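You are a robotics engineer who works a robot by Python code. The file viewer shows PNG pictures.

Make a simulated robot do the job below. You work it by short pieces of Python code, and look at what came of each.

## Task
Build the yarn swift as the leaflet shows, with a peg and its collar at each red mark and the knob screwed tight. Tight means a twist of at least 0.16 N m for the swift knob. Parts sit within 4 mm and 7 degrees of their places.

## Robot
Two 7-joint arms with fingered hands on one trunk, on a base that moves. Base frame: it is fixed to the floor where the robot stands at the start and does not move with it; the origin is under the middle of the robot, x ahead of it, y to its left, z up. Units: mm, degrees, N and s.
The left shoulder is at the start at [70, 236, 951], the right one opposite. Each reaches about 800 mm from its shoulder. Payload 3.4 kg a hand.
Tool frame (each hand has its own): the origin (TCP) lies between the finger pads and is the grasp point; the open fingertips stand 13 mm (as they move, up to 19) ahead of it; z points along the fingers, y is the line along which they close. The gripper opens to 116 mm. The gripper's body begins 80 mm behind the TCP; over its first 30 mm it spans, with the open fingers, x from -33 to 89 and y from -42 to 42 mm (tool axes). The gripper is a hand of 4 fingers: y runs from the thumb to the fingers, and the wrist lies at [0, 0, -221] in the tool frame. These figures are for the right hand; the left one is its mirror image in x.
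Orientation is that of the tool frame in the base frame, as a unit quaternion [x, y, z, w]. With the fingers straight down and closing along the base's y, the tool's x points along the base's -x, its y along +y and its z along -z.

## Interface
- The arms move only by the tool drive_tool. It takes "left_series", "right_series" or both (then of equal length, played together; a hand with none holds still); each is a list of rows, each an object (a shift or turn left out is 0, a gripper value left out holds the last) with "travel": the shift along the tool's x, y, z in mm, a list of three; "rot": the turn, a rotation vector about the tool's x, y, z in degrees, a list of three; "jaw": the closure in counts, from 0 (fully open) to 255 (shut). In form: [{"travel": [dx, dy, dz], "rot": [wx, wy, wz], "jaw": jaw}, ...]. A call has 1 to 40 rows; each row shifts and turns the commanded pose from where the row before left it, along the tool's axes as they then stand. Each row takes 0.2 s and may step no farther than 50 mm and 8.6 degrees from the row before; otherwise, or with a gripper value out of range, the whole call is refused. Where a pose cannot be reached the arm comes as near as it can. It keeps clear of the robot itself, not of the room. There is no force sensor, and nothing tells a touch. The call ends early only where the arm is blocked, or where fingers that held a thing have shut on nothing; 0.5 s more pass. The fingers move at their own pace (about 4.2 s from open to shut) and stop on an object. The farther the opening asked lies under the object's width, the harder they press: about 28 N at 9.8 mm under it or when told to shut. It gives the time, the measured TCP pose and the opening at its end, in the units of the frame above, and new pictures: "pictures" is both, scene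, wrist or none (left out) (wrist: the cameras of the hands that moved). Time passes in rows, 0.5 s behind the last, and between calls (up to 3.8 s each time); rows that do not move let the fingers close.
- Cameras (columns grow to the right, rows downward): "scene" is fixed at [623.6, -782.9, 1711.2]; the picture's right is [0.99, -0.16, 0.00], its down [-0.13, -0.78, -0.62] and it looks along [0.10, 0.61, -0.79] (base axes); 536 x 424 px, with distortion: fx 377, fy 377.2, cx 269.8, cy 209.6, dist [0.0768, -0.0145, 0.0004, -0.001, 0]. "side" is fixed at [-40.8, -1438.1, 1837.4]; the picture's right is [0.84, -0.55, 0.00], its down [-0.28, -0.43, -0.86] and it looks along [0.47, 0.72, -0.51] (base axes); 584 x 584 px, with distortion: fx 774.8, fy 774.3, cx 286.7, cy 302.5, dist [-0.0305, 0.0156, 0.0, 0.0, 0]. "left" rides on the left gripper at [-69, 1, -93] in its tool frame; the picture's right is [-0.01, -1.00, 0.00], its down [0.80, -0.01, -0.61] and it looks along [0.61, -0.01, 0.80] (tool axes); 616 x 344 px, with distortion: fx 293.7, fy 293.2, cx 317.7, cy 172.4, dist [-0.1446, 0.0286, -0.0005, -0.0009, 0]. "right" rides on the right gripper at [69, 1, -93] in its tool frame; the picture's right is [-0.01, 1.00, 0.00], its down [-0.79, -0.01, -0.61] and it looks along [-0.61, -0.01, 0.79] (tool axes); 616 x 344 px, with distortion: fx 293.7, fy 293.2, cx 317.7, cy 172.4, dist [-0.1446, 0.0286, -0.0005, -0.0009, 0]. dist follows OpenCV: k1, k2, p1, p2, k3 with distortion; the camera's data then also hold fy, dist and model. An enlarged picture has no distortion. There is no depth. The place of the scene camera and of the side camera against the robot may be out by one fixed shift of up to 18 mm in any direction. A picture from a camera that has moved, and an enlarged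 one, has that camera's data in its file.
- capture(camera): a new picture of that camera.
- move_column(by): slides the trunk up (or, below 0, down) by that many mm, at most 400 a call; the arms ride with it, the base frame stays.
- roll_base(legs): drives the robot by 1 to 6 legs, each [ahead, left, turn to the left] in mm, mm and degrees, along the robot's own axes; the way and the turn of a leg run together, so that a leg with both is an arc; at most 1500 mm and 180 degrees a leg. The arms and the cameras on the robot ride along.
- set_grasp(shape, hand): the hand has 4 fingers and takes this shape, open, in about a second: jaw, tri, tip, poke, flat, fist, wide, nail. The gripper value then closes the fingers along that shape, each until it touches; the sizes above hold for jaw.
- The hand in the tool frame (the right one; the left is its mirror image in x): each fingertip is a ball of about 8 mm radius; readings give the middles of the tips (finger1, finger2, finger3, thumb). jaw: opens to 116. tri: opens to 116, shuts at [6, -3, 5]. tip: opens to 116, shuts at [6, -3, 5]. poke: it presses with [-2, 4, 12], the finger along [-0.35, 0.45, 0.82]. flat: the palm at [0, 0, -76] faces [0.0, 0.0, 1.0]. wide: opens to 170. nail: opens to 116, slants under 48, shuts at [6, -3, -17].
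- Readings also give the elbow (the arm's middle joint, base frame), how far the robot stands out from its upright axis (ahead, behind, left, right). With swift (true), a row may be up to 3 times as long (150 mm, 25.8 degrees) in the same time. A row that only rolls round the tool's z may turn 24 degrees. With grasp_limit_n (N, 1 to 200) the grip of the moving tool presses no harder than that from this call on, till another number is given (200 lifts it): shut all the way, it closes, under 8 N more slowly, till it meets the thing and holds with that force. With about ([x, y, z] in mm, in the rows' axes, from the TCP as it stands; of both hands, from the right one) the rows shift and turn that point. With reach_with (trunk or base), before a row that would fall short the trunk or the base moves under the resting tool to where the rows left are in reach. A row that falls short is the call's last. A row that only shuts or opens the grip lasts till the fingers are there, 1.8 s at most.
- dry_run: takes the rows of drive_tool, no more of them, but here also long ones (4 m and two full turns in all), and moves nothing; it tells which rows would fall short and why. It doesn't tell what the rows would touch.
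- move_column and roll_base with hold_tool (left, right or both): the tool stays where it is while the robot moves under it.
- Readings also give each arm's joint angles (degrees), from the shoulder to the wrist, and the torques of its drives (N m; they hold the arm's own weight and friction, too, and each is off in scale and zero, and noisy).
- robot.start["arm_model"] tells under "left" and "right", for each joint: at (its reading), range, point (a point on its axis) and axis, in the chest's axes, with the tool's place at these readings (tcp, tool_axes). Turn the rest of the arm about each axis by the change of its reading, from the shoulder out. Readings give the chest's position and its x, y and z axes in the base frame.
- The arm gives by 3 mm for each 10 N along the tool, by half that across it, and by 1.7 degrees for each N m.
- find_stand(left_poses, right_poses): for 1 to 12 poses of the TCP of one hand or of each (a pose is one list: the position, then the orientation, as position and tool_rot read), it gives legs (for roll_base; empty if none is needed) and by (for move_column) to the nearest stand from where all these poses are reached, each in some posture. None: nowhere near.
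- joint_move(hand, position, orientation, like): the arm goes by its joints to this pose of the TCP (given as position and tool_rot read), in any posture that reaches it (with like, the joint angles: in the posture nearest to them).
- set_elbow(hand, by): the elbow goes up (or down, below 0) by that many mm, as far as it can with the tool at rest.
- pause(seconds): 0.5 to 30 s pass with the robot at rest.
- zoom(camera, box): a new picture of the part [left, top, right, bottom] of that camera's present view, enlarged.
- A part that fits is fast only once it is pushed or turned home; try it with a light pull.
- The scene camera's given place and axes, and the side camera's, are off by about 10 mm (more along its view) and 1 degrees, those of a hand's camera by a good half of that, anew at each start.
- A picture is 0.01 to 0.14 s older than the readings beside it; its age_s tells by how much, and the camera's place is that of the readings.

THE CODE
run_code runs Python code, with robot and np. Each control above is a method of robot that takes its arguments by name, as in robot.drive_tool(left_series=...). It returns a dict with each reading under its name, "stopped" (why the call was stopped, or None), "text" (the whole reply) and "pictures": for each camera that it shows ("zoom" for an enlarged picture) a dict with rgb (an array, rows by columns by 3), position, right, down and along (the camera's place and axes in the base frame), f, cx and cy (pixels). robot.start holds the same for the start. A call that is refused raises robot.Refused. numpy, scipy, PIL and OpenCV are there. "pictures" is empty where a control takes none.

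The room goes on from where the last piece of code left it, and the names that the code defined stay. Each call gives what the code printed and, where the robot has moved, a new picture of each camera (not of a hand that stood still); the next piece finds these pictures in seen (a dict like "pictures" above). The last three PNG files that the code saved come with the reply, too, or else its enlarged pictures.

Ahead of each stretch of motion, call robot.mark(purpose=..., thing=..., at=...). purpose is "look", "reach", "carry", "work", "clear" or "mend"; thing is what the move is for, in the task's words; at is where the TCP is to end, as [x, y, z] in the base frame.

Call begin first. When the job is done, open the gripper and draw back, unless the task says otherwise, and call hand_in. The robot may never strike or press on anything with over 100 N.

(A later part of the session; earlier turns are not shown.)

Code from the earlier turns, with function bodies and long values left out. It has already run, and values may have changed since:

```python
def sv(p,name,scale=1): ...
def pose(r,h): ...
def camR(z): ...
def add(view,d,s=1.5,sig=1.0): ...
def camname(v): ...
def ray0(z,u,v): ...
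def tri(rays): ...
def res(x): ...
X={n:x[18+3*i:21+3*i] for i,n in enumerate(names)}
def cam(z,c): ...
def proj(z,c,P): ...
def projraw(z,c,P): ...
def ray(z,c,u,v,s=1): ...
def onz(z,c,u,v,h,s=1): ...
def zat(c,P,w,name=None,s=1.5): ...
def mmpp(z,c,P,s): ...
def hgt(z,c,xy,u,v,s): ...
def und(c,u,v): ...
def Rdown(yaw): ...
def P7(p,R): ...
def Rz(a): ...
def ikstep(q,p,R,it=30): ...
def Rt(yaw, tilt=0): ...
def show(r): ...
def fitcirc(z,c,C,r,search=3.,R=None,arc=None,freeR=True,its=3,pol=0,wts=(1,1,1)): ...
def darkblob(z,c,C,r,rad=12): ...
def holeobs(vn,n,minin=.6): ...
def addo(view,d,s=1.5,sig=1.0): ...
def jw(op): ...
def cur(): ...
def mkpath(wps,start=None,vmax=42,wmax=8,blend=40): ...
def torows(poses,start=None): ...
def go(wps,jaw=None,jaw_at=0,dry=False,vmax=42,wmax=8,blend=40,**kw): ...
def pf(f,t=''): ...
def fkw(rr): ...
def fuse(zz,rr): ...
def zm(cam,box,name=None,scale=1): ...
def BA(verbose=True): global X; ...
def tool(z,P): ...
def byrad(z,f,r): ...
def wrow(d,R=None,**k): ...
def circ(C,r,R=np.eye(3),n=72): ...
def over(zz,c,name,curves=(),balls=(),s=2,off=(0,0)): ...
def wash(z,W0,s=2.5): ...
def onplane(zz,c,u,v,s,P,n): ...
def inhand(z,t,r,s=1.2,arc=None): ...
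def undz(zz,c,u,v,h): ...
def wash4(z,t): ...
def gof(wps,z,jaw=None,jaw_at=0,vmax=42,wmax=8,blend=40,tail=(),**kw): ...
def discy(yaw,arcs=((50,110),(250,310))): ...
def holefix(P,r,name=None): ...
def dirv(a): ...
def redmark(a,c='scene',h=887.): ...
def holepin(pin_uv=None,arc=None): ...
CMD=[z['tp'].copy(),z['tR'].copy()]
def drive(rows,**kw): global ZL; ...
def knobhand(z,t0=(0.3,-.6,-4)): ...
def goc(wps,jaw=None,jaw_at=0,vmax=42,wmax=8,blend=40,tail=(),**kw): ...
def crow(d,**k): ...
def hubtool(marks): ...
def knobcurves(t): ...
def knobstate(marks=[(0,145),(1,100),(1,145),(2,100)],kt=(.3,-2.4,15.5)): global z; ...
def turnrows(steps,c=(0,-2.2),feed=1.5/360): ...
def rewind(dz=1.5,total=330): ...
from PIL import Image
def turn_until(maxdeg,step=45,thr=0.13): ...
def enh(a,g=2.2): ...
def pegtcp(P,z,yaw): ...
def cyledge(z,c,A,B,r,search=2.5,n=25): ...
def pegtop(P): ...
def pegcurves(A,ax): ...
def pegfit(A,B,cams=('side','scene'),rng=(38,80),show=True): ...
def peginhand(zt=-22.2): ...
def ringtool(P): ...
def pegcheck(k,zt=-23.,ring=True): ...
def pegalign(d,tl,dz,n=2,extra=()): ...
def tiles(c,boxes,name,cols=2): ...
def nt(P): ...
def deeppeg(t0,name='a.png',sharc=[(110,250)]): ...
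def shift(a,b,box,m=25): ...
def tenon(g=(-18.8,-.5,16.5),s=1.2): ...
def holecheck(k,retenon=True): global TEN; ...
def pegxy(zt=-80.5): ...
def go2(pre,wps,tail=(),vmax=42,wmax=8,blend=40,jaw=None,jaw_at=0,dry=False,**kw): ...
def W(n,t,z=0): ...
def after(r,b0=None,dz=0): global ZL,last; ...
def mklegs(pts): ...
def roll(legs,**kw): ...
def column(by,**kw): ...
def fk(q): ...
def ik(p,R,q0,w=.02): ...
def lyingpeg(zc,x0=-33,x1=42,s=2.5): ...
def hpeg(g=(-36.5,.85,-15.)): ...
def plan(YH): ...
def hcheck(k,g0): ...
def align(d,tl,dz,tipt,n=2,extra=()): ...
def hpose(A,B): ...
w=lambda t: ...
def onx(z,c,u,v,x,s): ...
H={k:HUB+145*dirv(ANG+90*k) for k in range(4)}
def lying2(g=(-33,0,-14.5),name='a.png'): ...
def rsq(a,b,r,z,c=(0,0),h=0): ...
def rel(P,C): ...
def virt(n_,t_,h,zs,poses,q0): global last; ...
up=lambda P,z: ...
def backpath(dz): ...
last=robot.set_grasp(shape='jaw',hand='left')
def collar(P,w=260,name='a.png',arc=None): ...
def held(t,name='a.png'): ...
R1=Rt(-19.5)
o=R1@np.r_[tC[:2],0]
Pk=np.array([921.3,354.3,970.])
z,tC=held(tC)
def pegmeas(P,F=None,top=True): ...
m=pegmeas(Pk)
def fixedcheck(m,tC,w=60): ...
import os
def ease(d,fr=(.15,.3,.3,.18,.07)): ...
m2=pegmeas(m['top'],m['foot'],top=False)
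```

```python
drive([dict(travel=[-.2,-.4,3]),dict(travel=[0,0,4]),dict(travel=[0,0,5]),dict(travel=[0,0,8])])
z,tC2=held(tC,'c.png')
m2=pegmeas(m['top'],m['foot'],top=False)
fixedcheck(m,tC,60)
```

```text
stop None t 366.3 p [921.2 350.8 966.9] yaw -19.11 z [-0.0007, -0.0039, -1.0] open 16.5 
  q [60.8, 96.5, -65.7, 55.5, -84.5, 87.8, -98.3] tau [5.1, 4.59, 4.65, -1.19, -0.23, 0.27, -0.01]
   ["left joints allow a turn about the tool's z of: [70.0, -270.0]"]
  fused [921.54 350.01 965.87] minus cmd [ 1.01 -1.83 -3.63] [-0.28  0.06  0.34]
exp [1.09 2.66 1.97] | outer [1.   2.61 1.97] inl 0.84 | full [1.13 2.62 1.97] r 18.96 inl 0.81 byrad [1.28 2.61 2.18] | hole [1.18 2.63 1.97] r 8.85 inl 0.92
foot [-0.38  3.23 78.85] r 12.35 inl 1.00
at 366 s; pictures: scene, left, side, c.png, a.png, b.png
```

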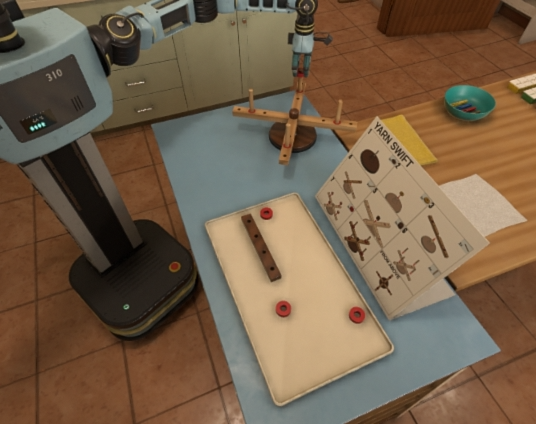

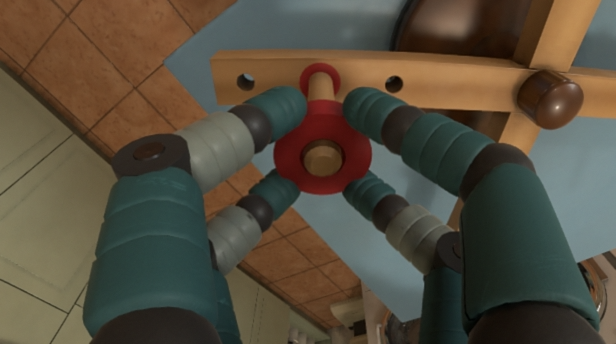

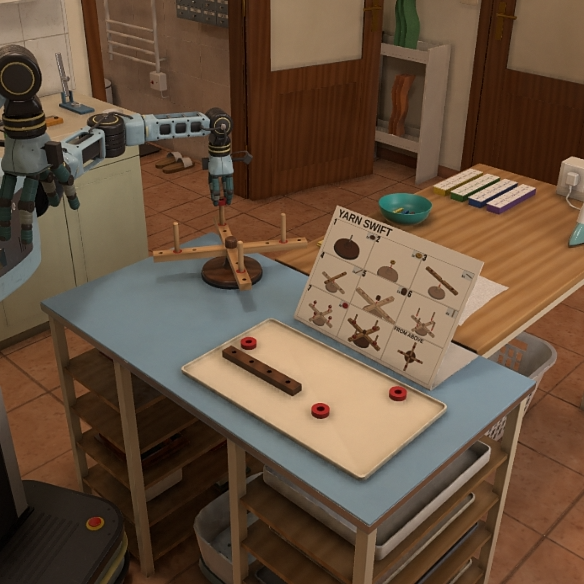

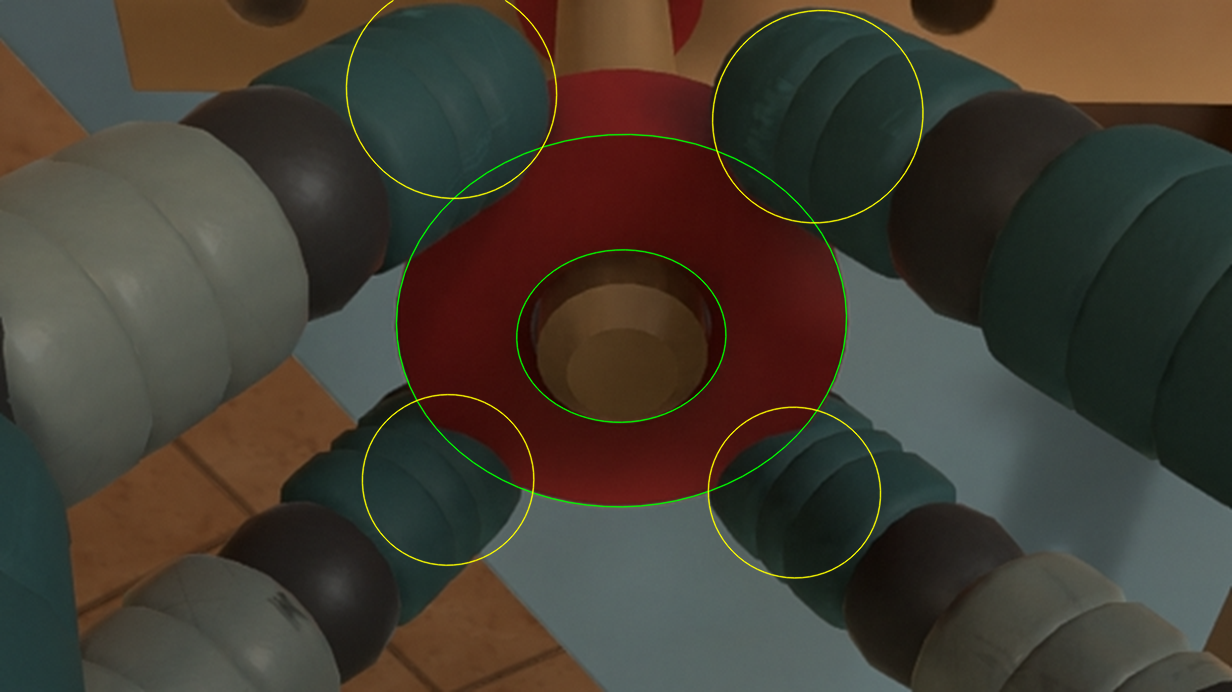

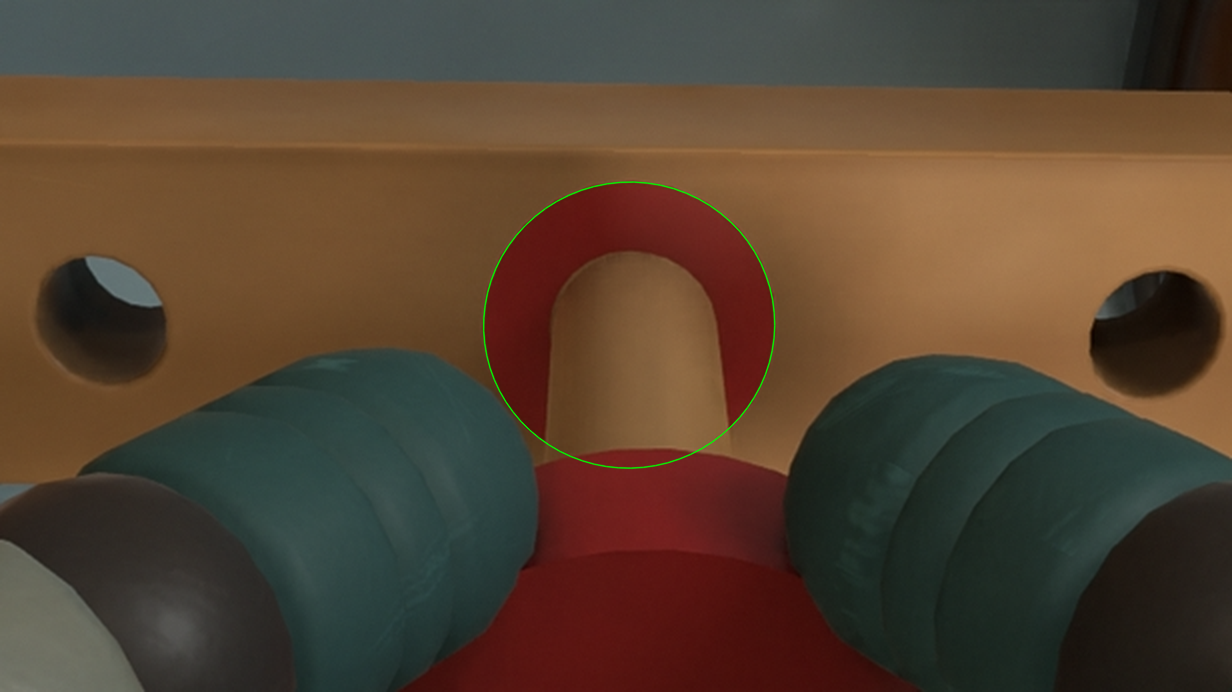

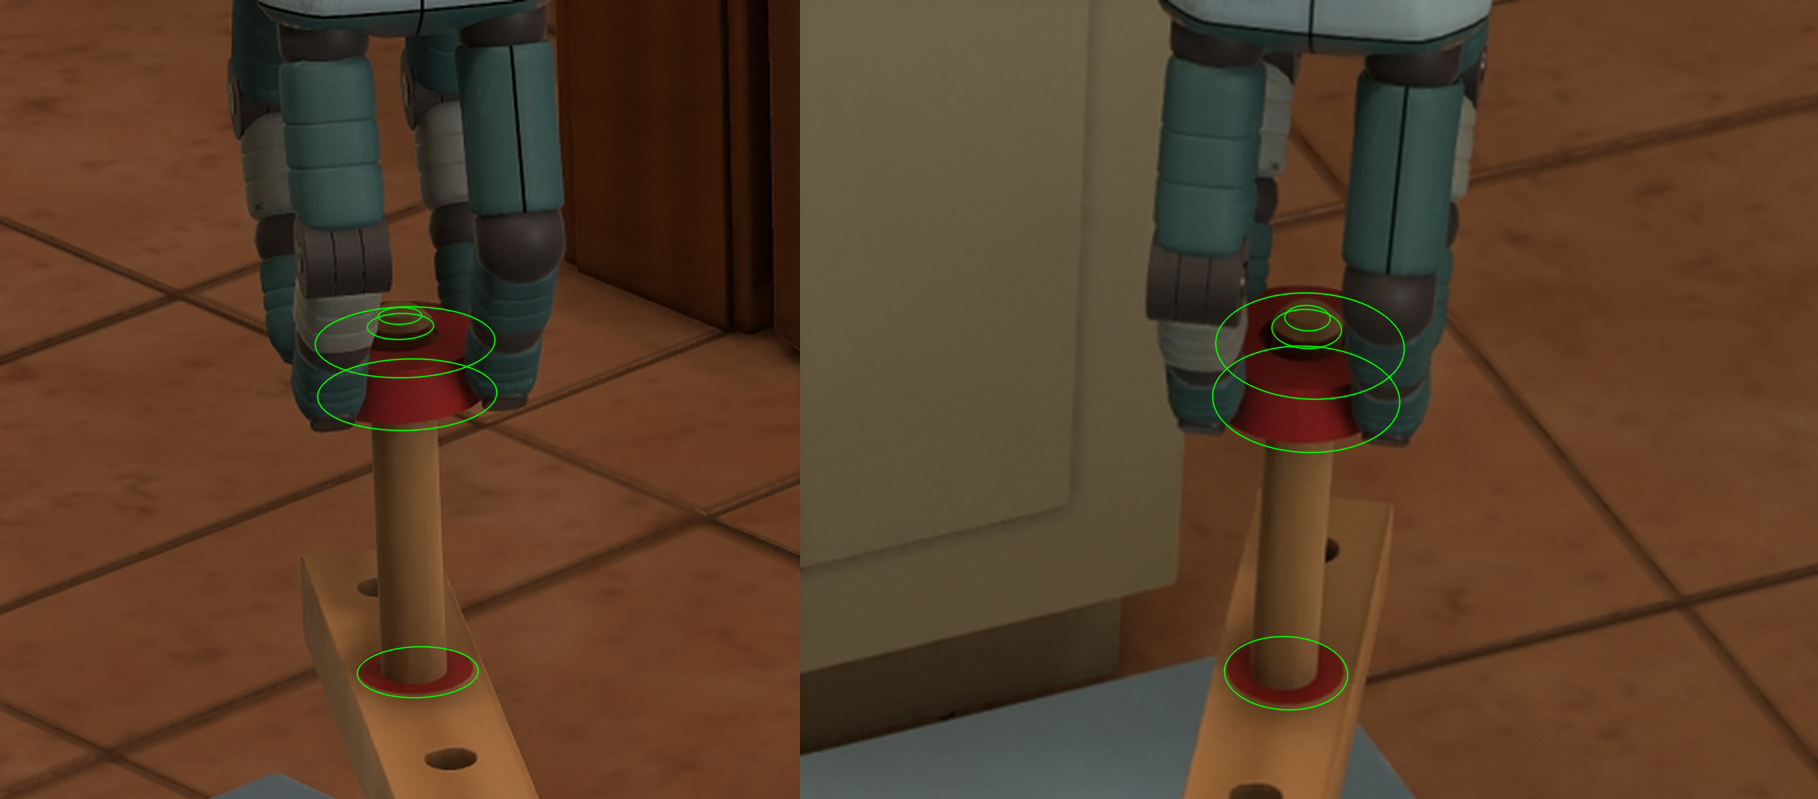

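```python
drive(ease([-.9,.5,63],fr=(.1,.2,.22,.2,.15,.09,.04)))
def look3(P,w=60):
    ims=[]
    for c in('side','scene'):
        zz=zat(c,P,w);im=Image.fromarray(zz['rgb']);ims.append(np.array(im.resize((im.width*800//im.height,800),Image.LANCZOS)))
    Image.fromarray(np.hstack(ims)).save('b.png')
look3(m['foot']+[0,0,40])
```

```text
stop None t 368.3 p [922.7 350.3 905.2] yaw -19.11 z [-0.0007, -0.0039, -1.0] open 17.2 
  q [55.4, 94.2, -73.2, 53.5, -77.1, 77.2, -99.7] tau [5.07, 5.72, 4.18, -1.21, -0.17, 0.17, -0.01]
   ["left joints allow a turn about the tool's z of: [70.0, -270.0]"]
  fused [921.56 350.7  904.72] minus cmd [ 0.01 -1.32 -1.78] [-0.26  0.04  0.31]
at 368 s; pictures: scene, left, side, b.png
```

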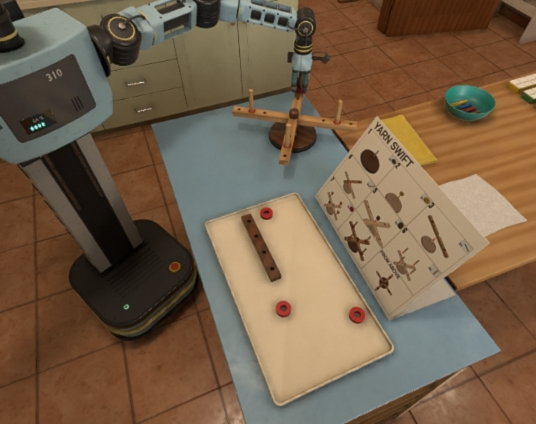

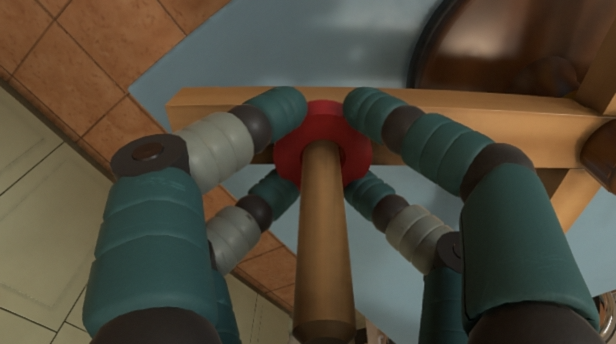

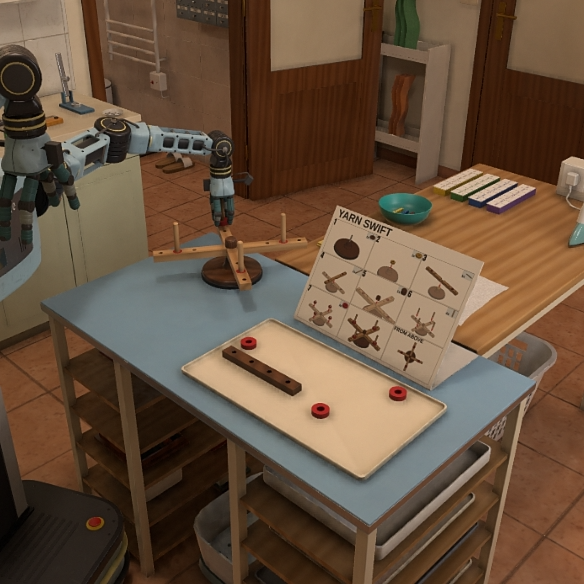

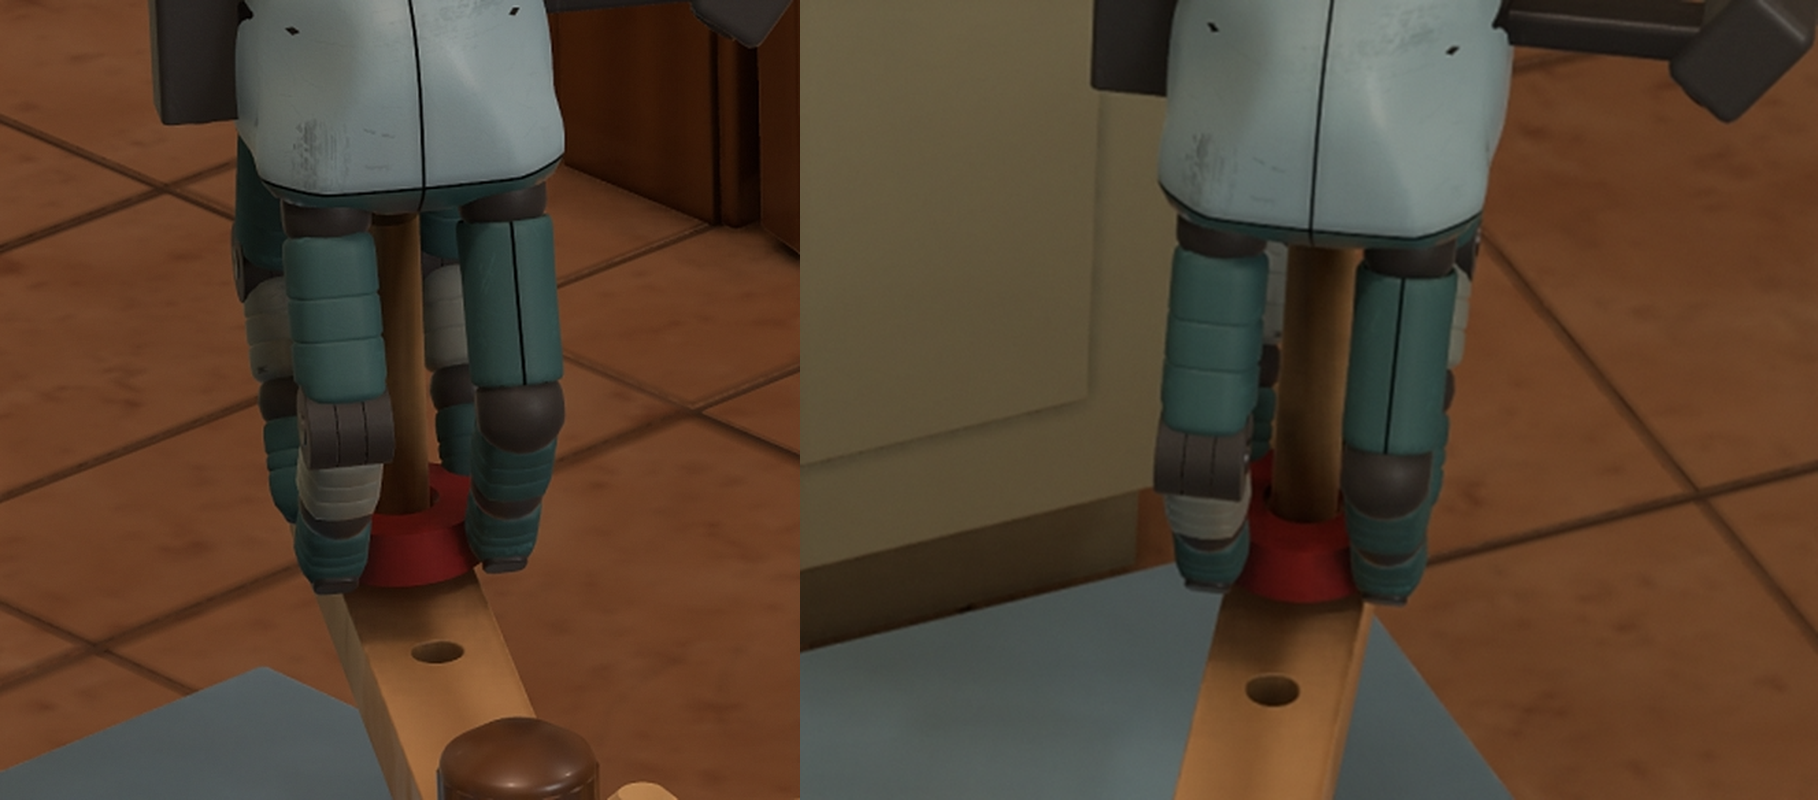

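```python
robot.mark(purpose='clear',thing='collar',at=[921.,351.,1020.])
drive([dict(jaw=jw(36))])
print(last['left_fingertips'])
assert last['left_opening']>33
robot.mark(purpose='reach',thing='collar',at=[728.,-116.,818.])
Pc=X['C1']+[-1.3,1.5,0]
go2([],[(up(CMD[0],1040),CMD[1]),(up(Pc,1025),Rt(-70)),(up(Pc,845),Rt(-75.7))],blend=50,vmax=45)
z,f=collar(X['C1'])
look3(up(H[1],925))
```

```text
stop None t 369.7 p [922.6 350.2 905.4] yaw -19.23 z [-0.0007, -0.0039, -1.0] open 35.3 
  q [55.4, 94.2, -73.2, 53.5, -77.1, 77.2, -99.6] tau [5.34, 5.27, 4.01, -1.74, -0.19, 0.19, 0.03]
   ["left joints allow a turn about the tool's z of: [70.0, -270.0]"]
  fused [921.53 350.63 904.91] minus cmd [-0.02 -1.39 -1.59] [-0.27  0.03  0.25]
[[-19.1, 26.2, 5.0], [19.9, 25.7, 5.1], [18.5, -26.2, 4.2], [-18.8, -25.7, 4.9]]
stop None t 374.8 p [ 727.6 -117.   844.4] yaw -75.62 z [-0.0025, -0.0032, -1.0] open 34.7 
  q [61.6, 47.7, -69.7, 81.4, -108.2, 85.6, -83.1] tau [15.83, 1.18, 5.18, 0.0, -0.12, 0.12, -0.01]
   ["left joints allow a turn about the tool's z of: [90.0, -260.0]"]
  fused [ 728.03 -116.16  844.41] minus cmd [ 0.91 -1.98 -0.59] [-0.19  0.18  0.21]
20 [[-19.1, 26.2, 5.0], [19.9, 25.7, 5.1], [18.5, -26.2, 4.2], [-18.8, -25.7, 4.9]]
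exp [ 0.44  0.6  28.52] | outer [-0.11  0.6  28.52] inl 1.00 | full [-0.13  0.6  28.52] r 19.01 inl 1.00 byrad [-0.18  0.61 28.43] | hole [-0.11  0.6  28.52] r 8.89 inl 0.98
at 375 s; pictures: scene, left, side, a.png, b.png
```

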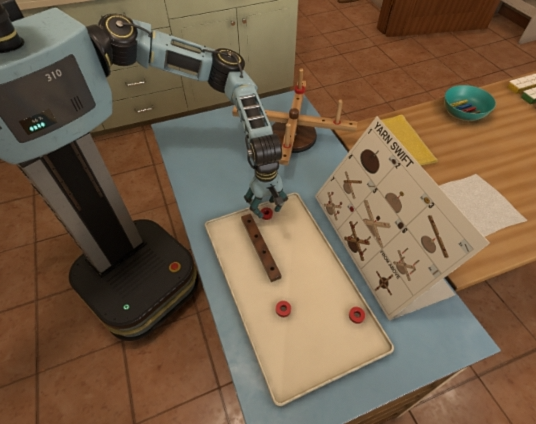

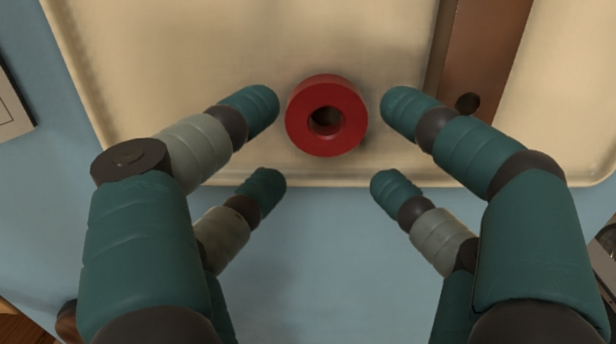

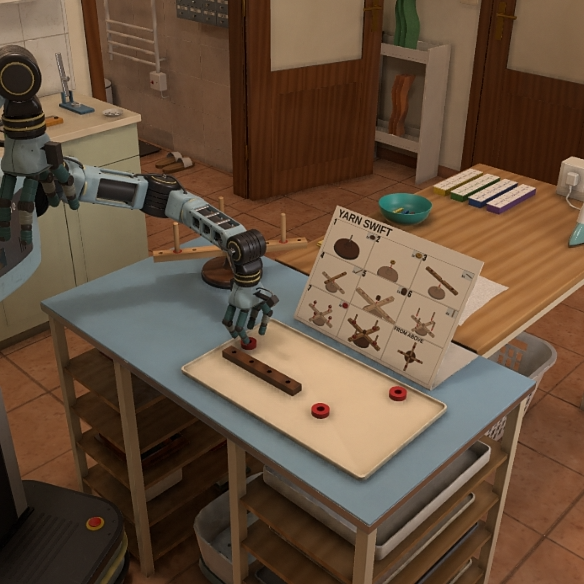

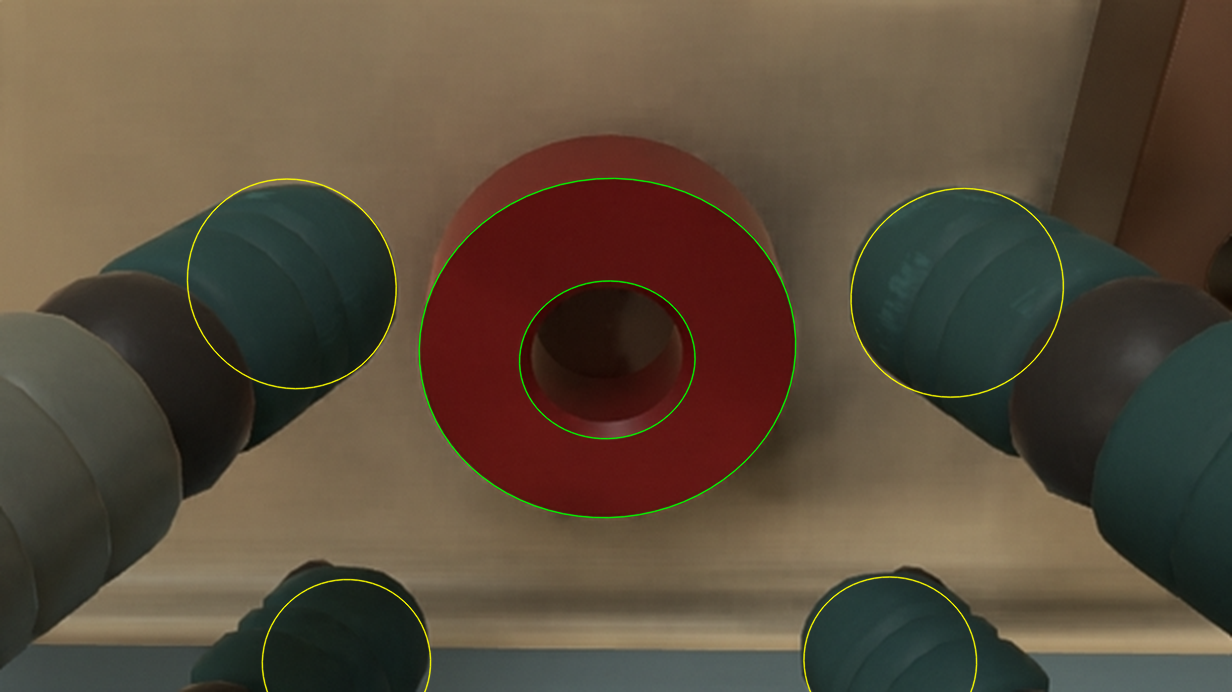

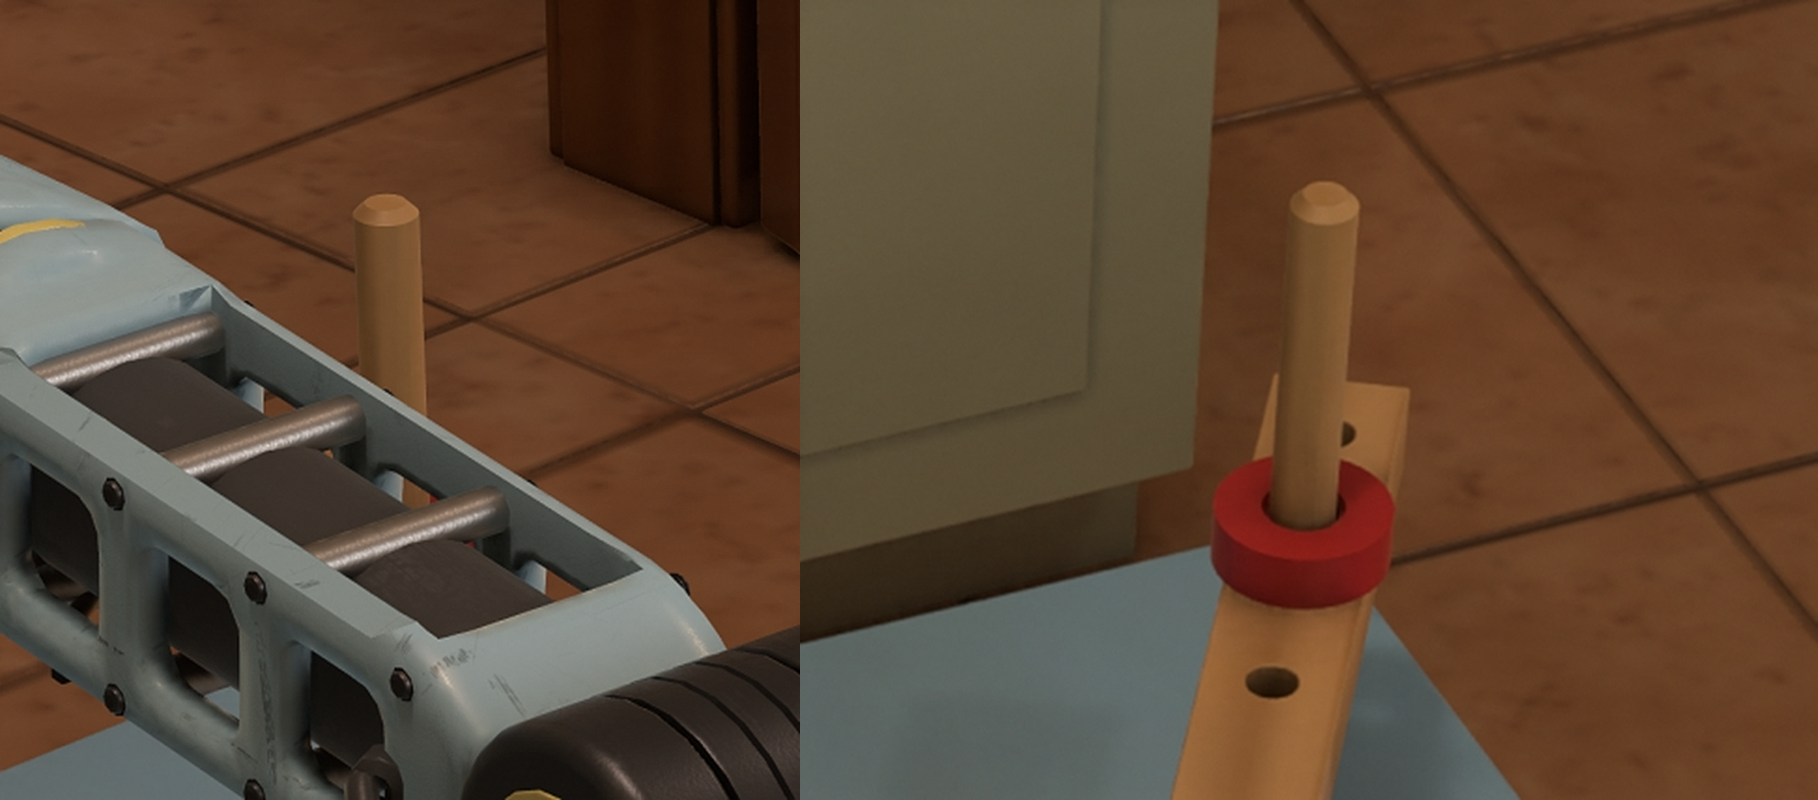

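```python
drive([dict(travel=[-.4,.6,9]),dict(travel=[-.2,.4,9.5]),dict(travel=[0,0,5.3]),dict(travel=[0,0,2.7])])
z,f=collar(f['C'])
print(last['left_fingertips'],nt(np.array(last['left_elbow'])))
look3(up(X['C1'],825))
```

```text
stop None t 375.8 p [ 730.  -117.6  819.1] yaw -75.62 z [-0.0009, -0.0044, -1.0] open 34.7 
  q [59.8, 46.1, -70.7, 78.3, -109.4, 82.4, -84.3] tau [15.21, 1.07, 4.39, -0.18, -0.15, 0.03, 0.02]
   ["left joints allow a turn about the tool's z of: [90.0, -280.0]"]
  fused [ 730.24 -117.53  818.58] minus cmd [ 2.01 -3.02  0.08] [-0.23  0.07  0.17]
exp [ 1.69 -1.3   2.68] | outer [ 0.68 -1.17  2.68] inl 1.00 | full [ 0.7  -1.17  2.68] r 18.99 inl 1.00 byrad [ 0.73 -1.17  2.72] | hole [ 0.73 -1.17  2.68] r 8.86 inl 0.87
[[-19.1, 26.2, 5.0], [19.9, 25.7, 5.1], [18.5, -26.2, 4.2], [-18.8, -25.7, 4.9]] [ 681.   29. 1090.]
at 376 s; pictures: scene, left, side, a.png, b.png
```

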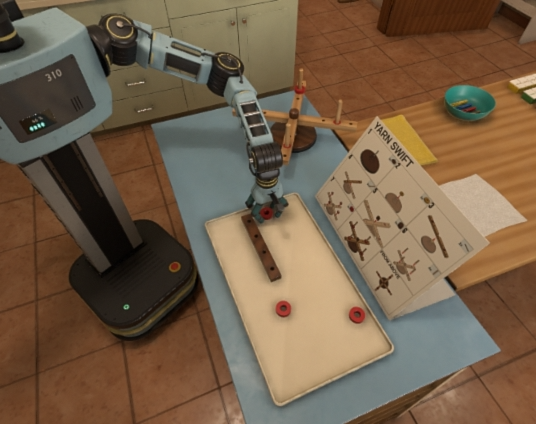

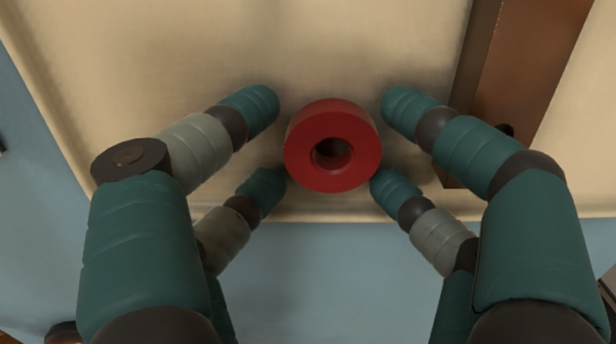

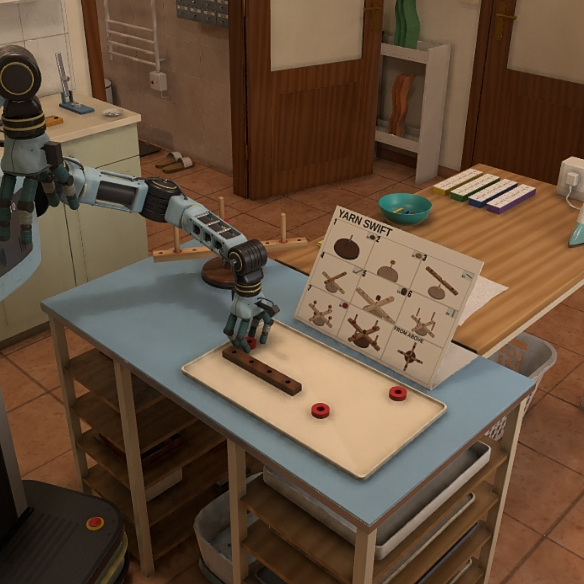

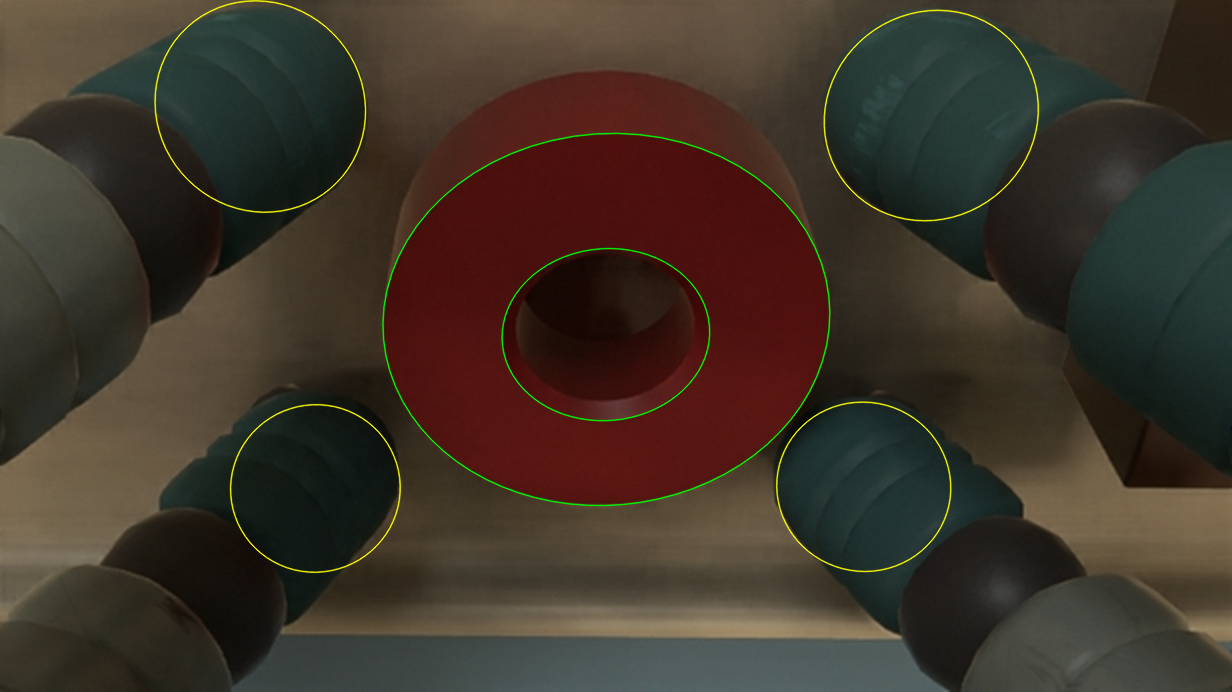

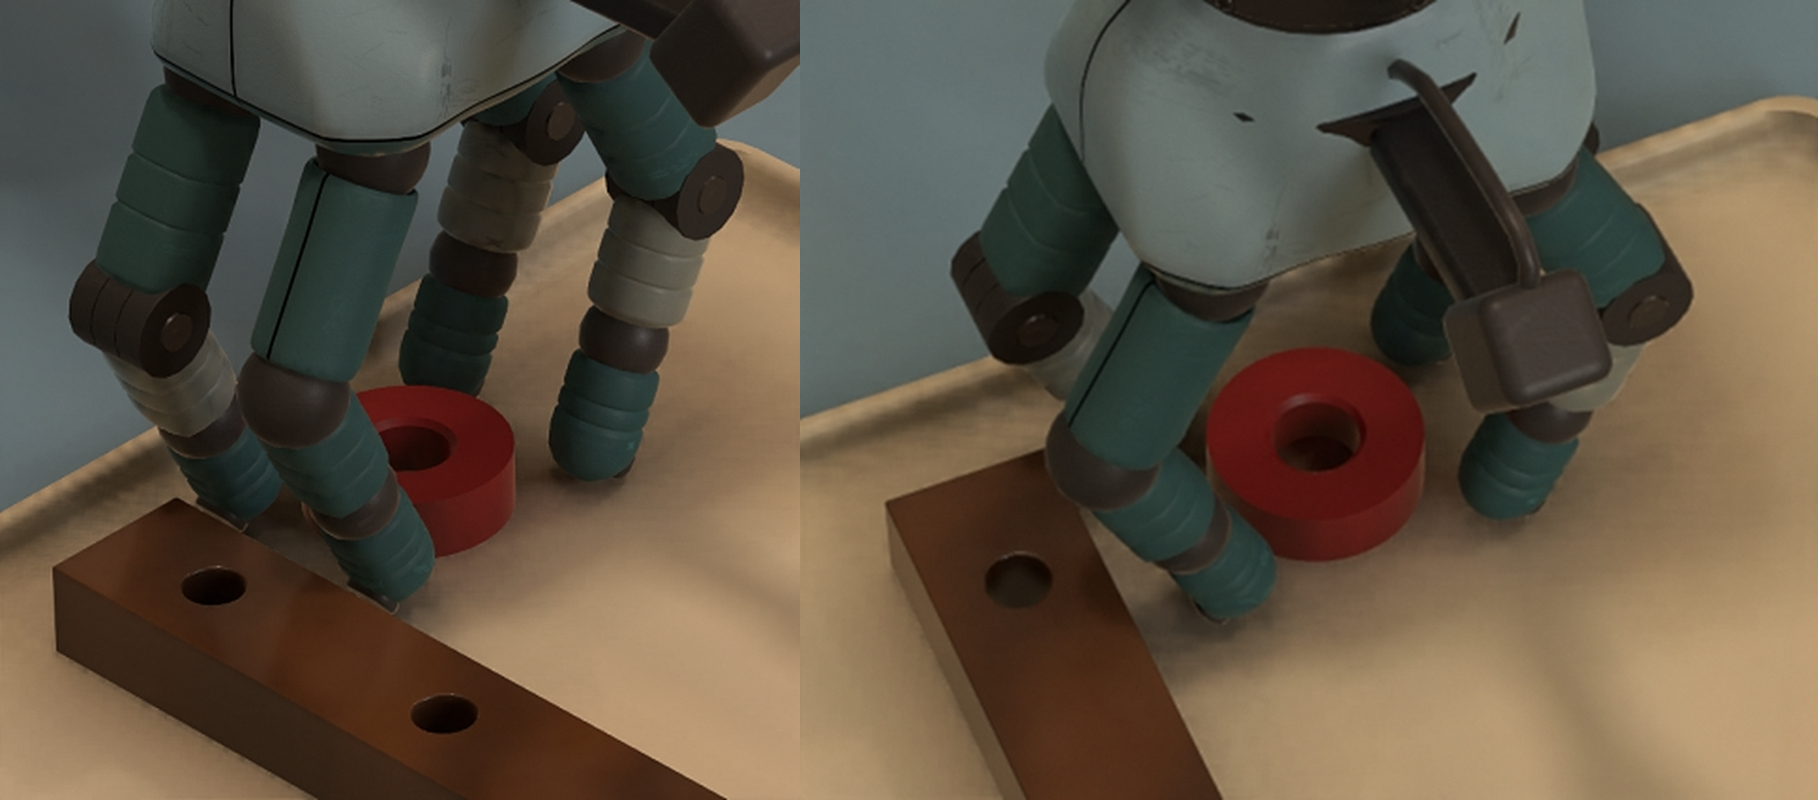

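```python
drive([dict(jaw=255)],grasp_limit_n=8)
print(last['left_fingertips'],last['left_opening'])
z,tC=held(np.array([1,1.,2.2]))
look3(up(X['C1'],825))
```

```text
stop None t 377.5 p [ 730.3 -117.6  818.7] yaw -75.46 z [0.0, 0.0, -1.0] open 13.2 
  q [59.8, 46.1, -70.7, 78.2, -109.5, 82.4, -84.3] tau [15.14, 0.54, 4.25, 0.61, 0.26, 0.23, 0.02]
   ["left joints allow a turn about the tool's z of: [90.0, -280.0]"]
  fused [ 730.51 -117.52  818.26] minus cmd [ 2.27 -3.   -0.24] [-0.08  0.01  0.23]
[[-19.1, 13.3, 4.1], [19.2, 18.7, 4.0], [19.0, -15.7, 3.4], [-19.4, -9.5, 4.0]] 13.2
exp [1.  1.  2.2] | outer [1.99 1.46 2.2 ] inl 0.86 | full [2.03 1.48 2.2 ] r 18.95 inl 0.74 byrad [2.19 1.47 2.43] | hole [2.39 1.44 2.2 ] r 8.64 inl 0.76
at 378 s; pictures: scene, left, side, a.png, b.png
```

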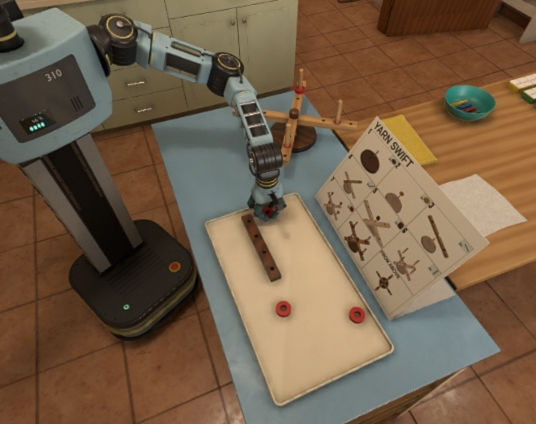

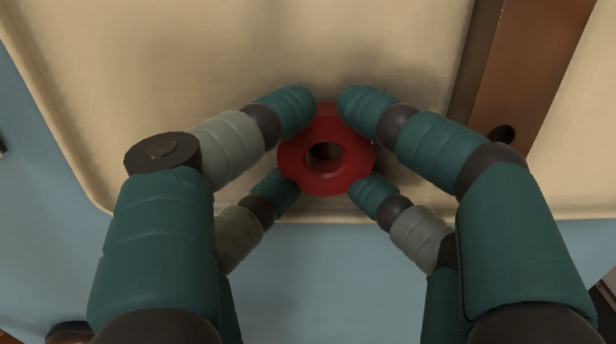

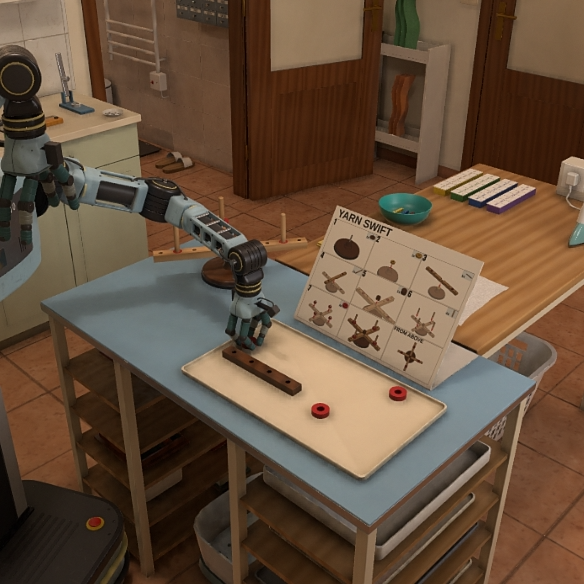

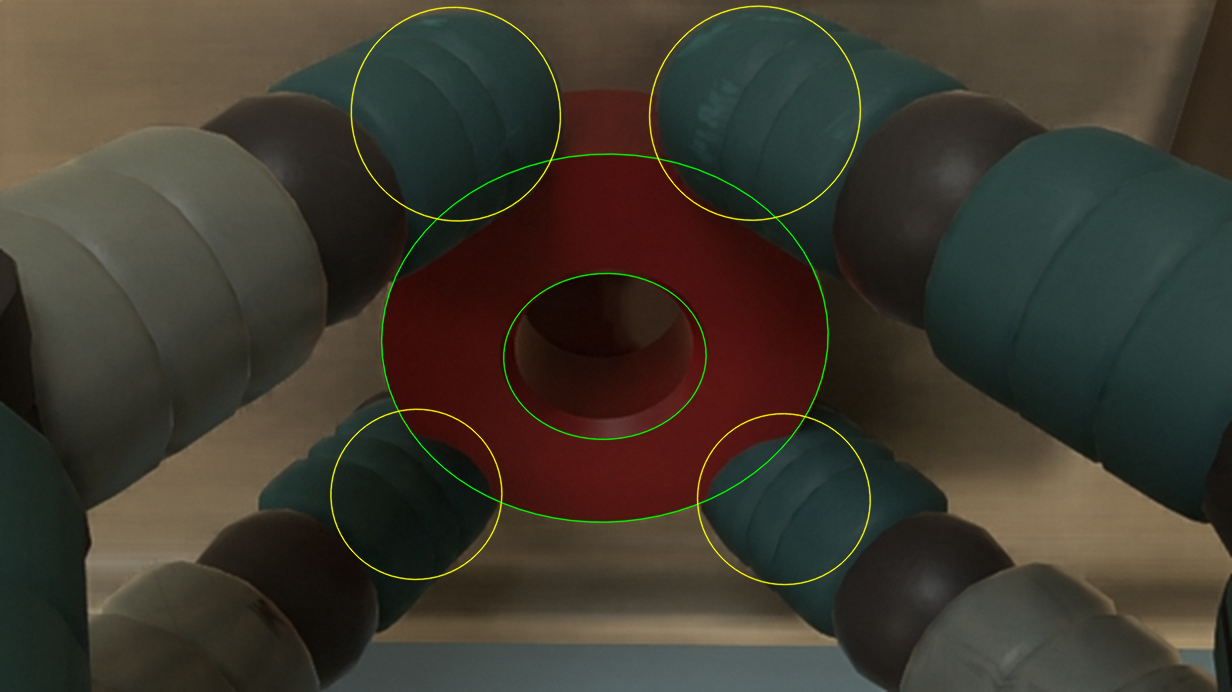

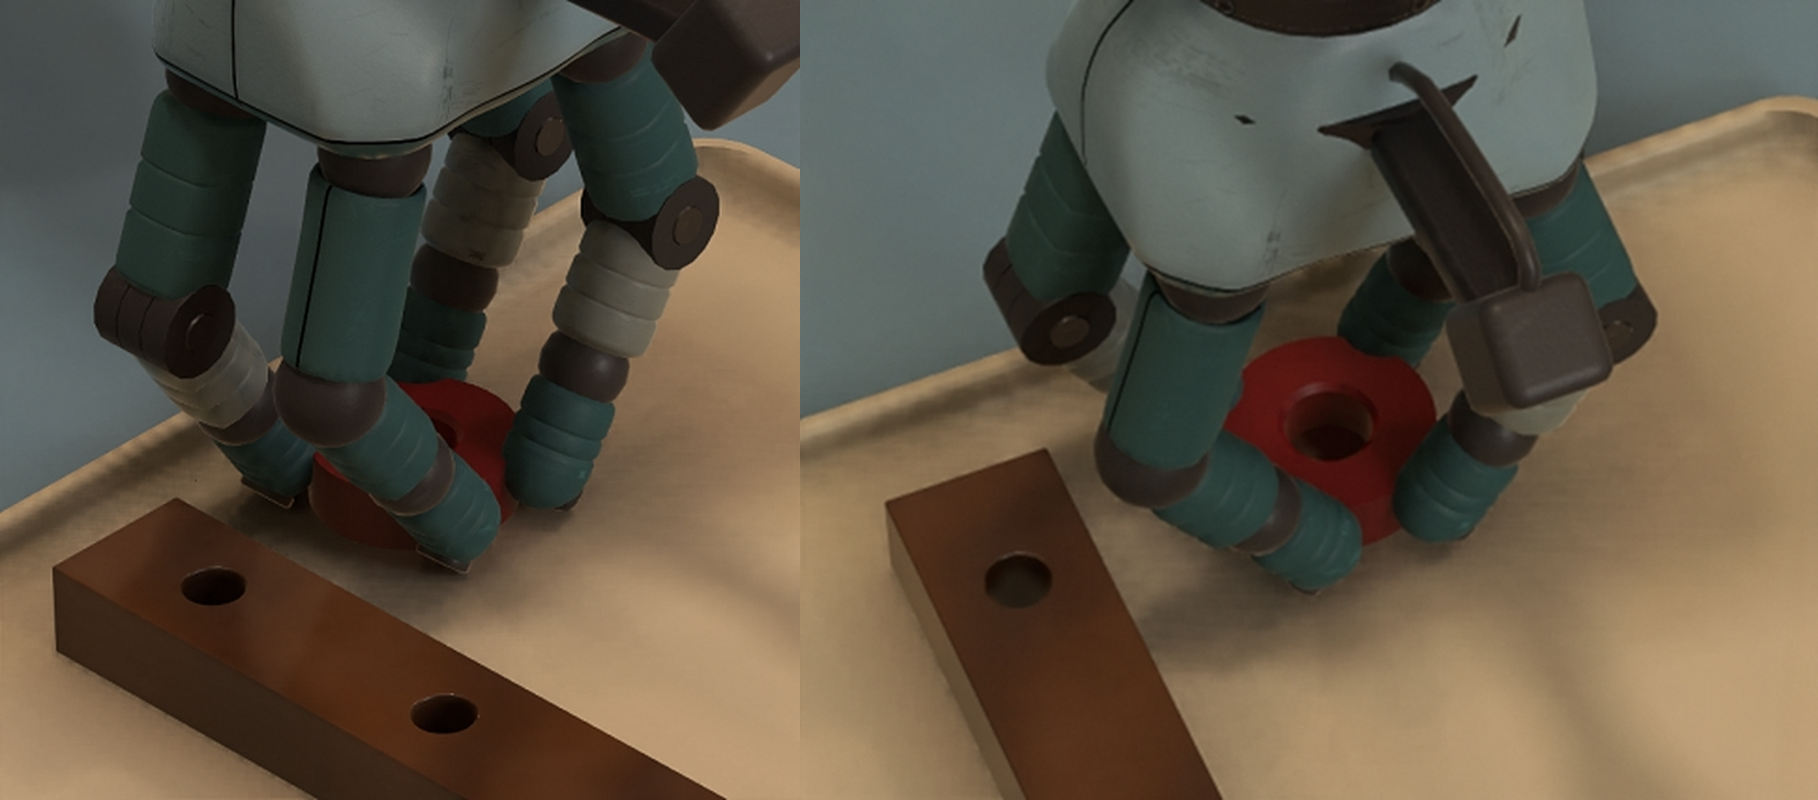

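```python
robot.mark(purpose='carry',thing='collar',at=[737.,267.,905.])
drive([dict(travel=[0,0,-4]),dict(travel=[0,0,-8])])
z,t2=held(tC);print(t2-tC)
assert np.linalg.norm(t2-tC)<.8
tC=(tC+t2)/2
R1=Rt(-30);o=R1@np.r_[tC[:2],0]
Pk=np.array([736.8,267.5,970.])
go2([dict(travel=[0,0,-8])],[(up(CMD[0],1030),Rt(-62)),(up(Pk-o-[.5,-1.9,0],1042),R1)],blend=70,vmax=40)
z,tC=held(tC,'c.png')
print(tool(z,Pk))
m=pegmeas(Pk);print(m['top'],m['foot']);fixedcheck(m,tC,70)
```

```text
stop None t 378.4 p [ 730.2 -116.7  832.1] yaw -75.37 z [-0.0037, -0.0048, -1.0] open 13.6 
  q [60.6, 47.0, -70.2, 79.8, -108.8, 83.9, -83.8] tau [16.91, 1.15, 5.14, 0.45, -0.05, 0.24, 0.05]
   ["left joints allow a turn about the tool's z of: [90.0, -260.0]"]
  fused [ 730.32 -116.66  831.35] minus cmd [ 2.09 -2.15  0.85] [-0.24  0.24  0.31]
exp [2.19 1.47 2.43] | outer [2.21 1.41 2.43] inl 0.83 | full [2.23 1.43 2.43] r 18.99 inl 0.80 byrad [2.25 1.43 2.45] | hole [2.56 1.4  2.43] r 8.67 inl 0.76
[ 0.06 -0.04  0.03]
stop None t 383.2 p [ 739.7  265.9 1039.9] yaw -30.02 z [0.0028, -0.0049, -1.0] open 13.7 
  q [72.1, 126.6, -66.9, 117.7, -76.6, 92.3, -75.3] tau [0.25, 2.31, 5.26, -1.56, -0.13, 0.19, 0.06]
   ["left joints allow a turn about the tool's z of: [90.0, -260.0]"]
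  fused [ 739.03  265.29 1039.  ] minus cmd [ 1.54 -1.74 -3.  ] [-0.3  -0.12 -0.01]
17 [[-19.1, 13.3, 4.1], [19.2, 18.7, 4.0], [19.0, -15.7, 3.4], [-19.4, -9.5, 4.0]]
exp [2.22 1.45 2.44] | outer [2.15 1.38 2.44] inl 0.83 | full [2.22 1.41 2.44] r 18.96 inl 0.78 byrad [2.35 1.41 2.62] | hole [2.58 1.31 2.44] r 8.65 inl 0.73
[ 3.34  1.04 68.98]
chamfer [ 3.06  2.06 71.38] r 7.07 inl 0.85 | top [ 3.19  2.09 68.98] r 4.60 inl 0.99
foot [  2.72   2.06 151.98] r 12.42 inl 1.00
[737.46 268.34 970.  ] [738.03 267.64 887.  ]
at 383 s; pictures: scene, left, side, c.png, a.png, b.png
```

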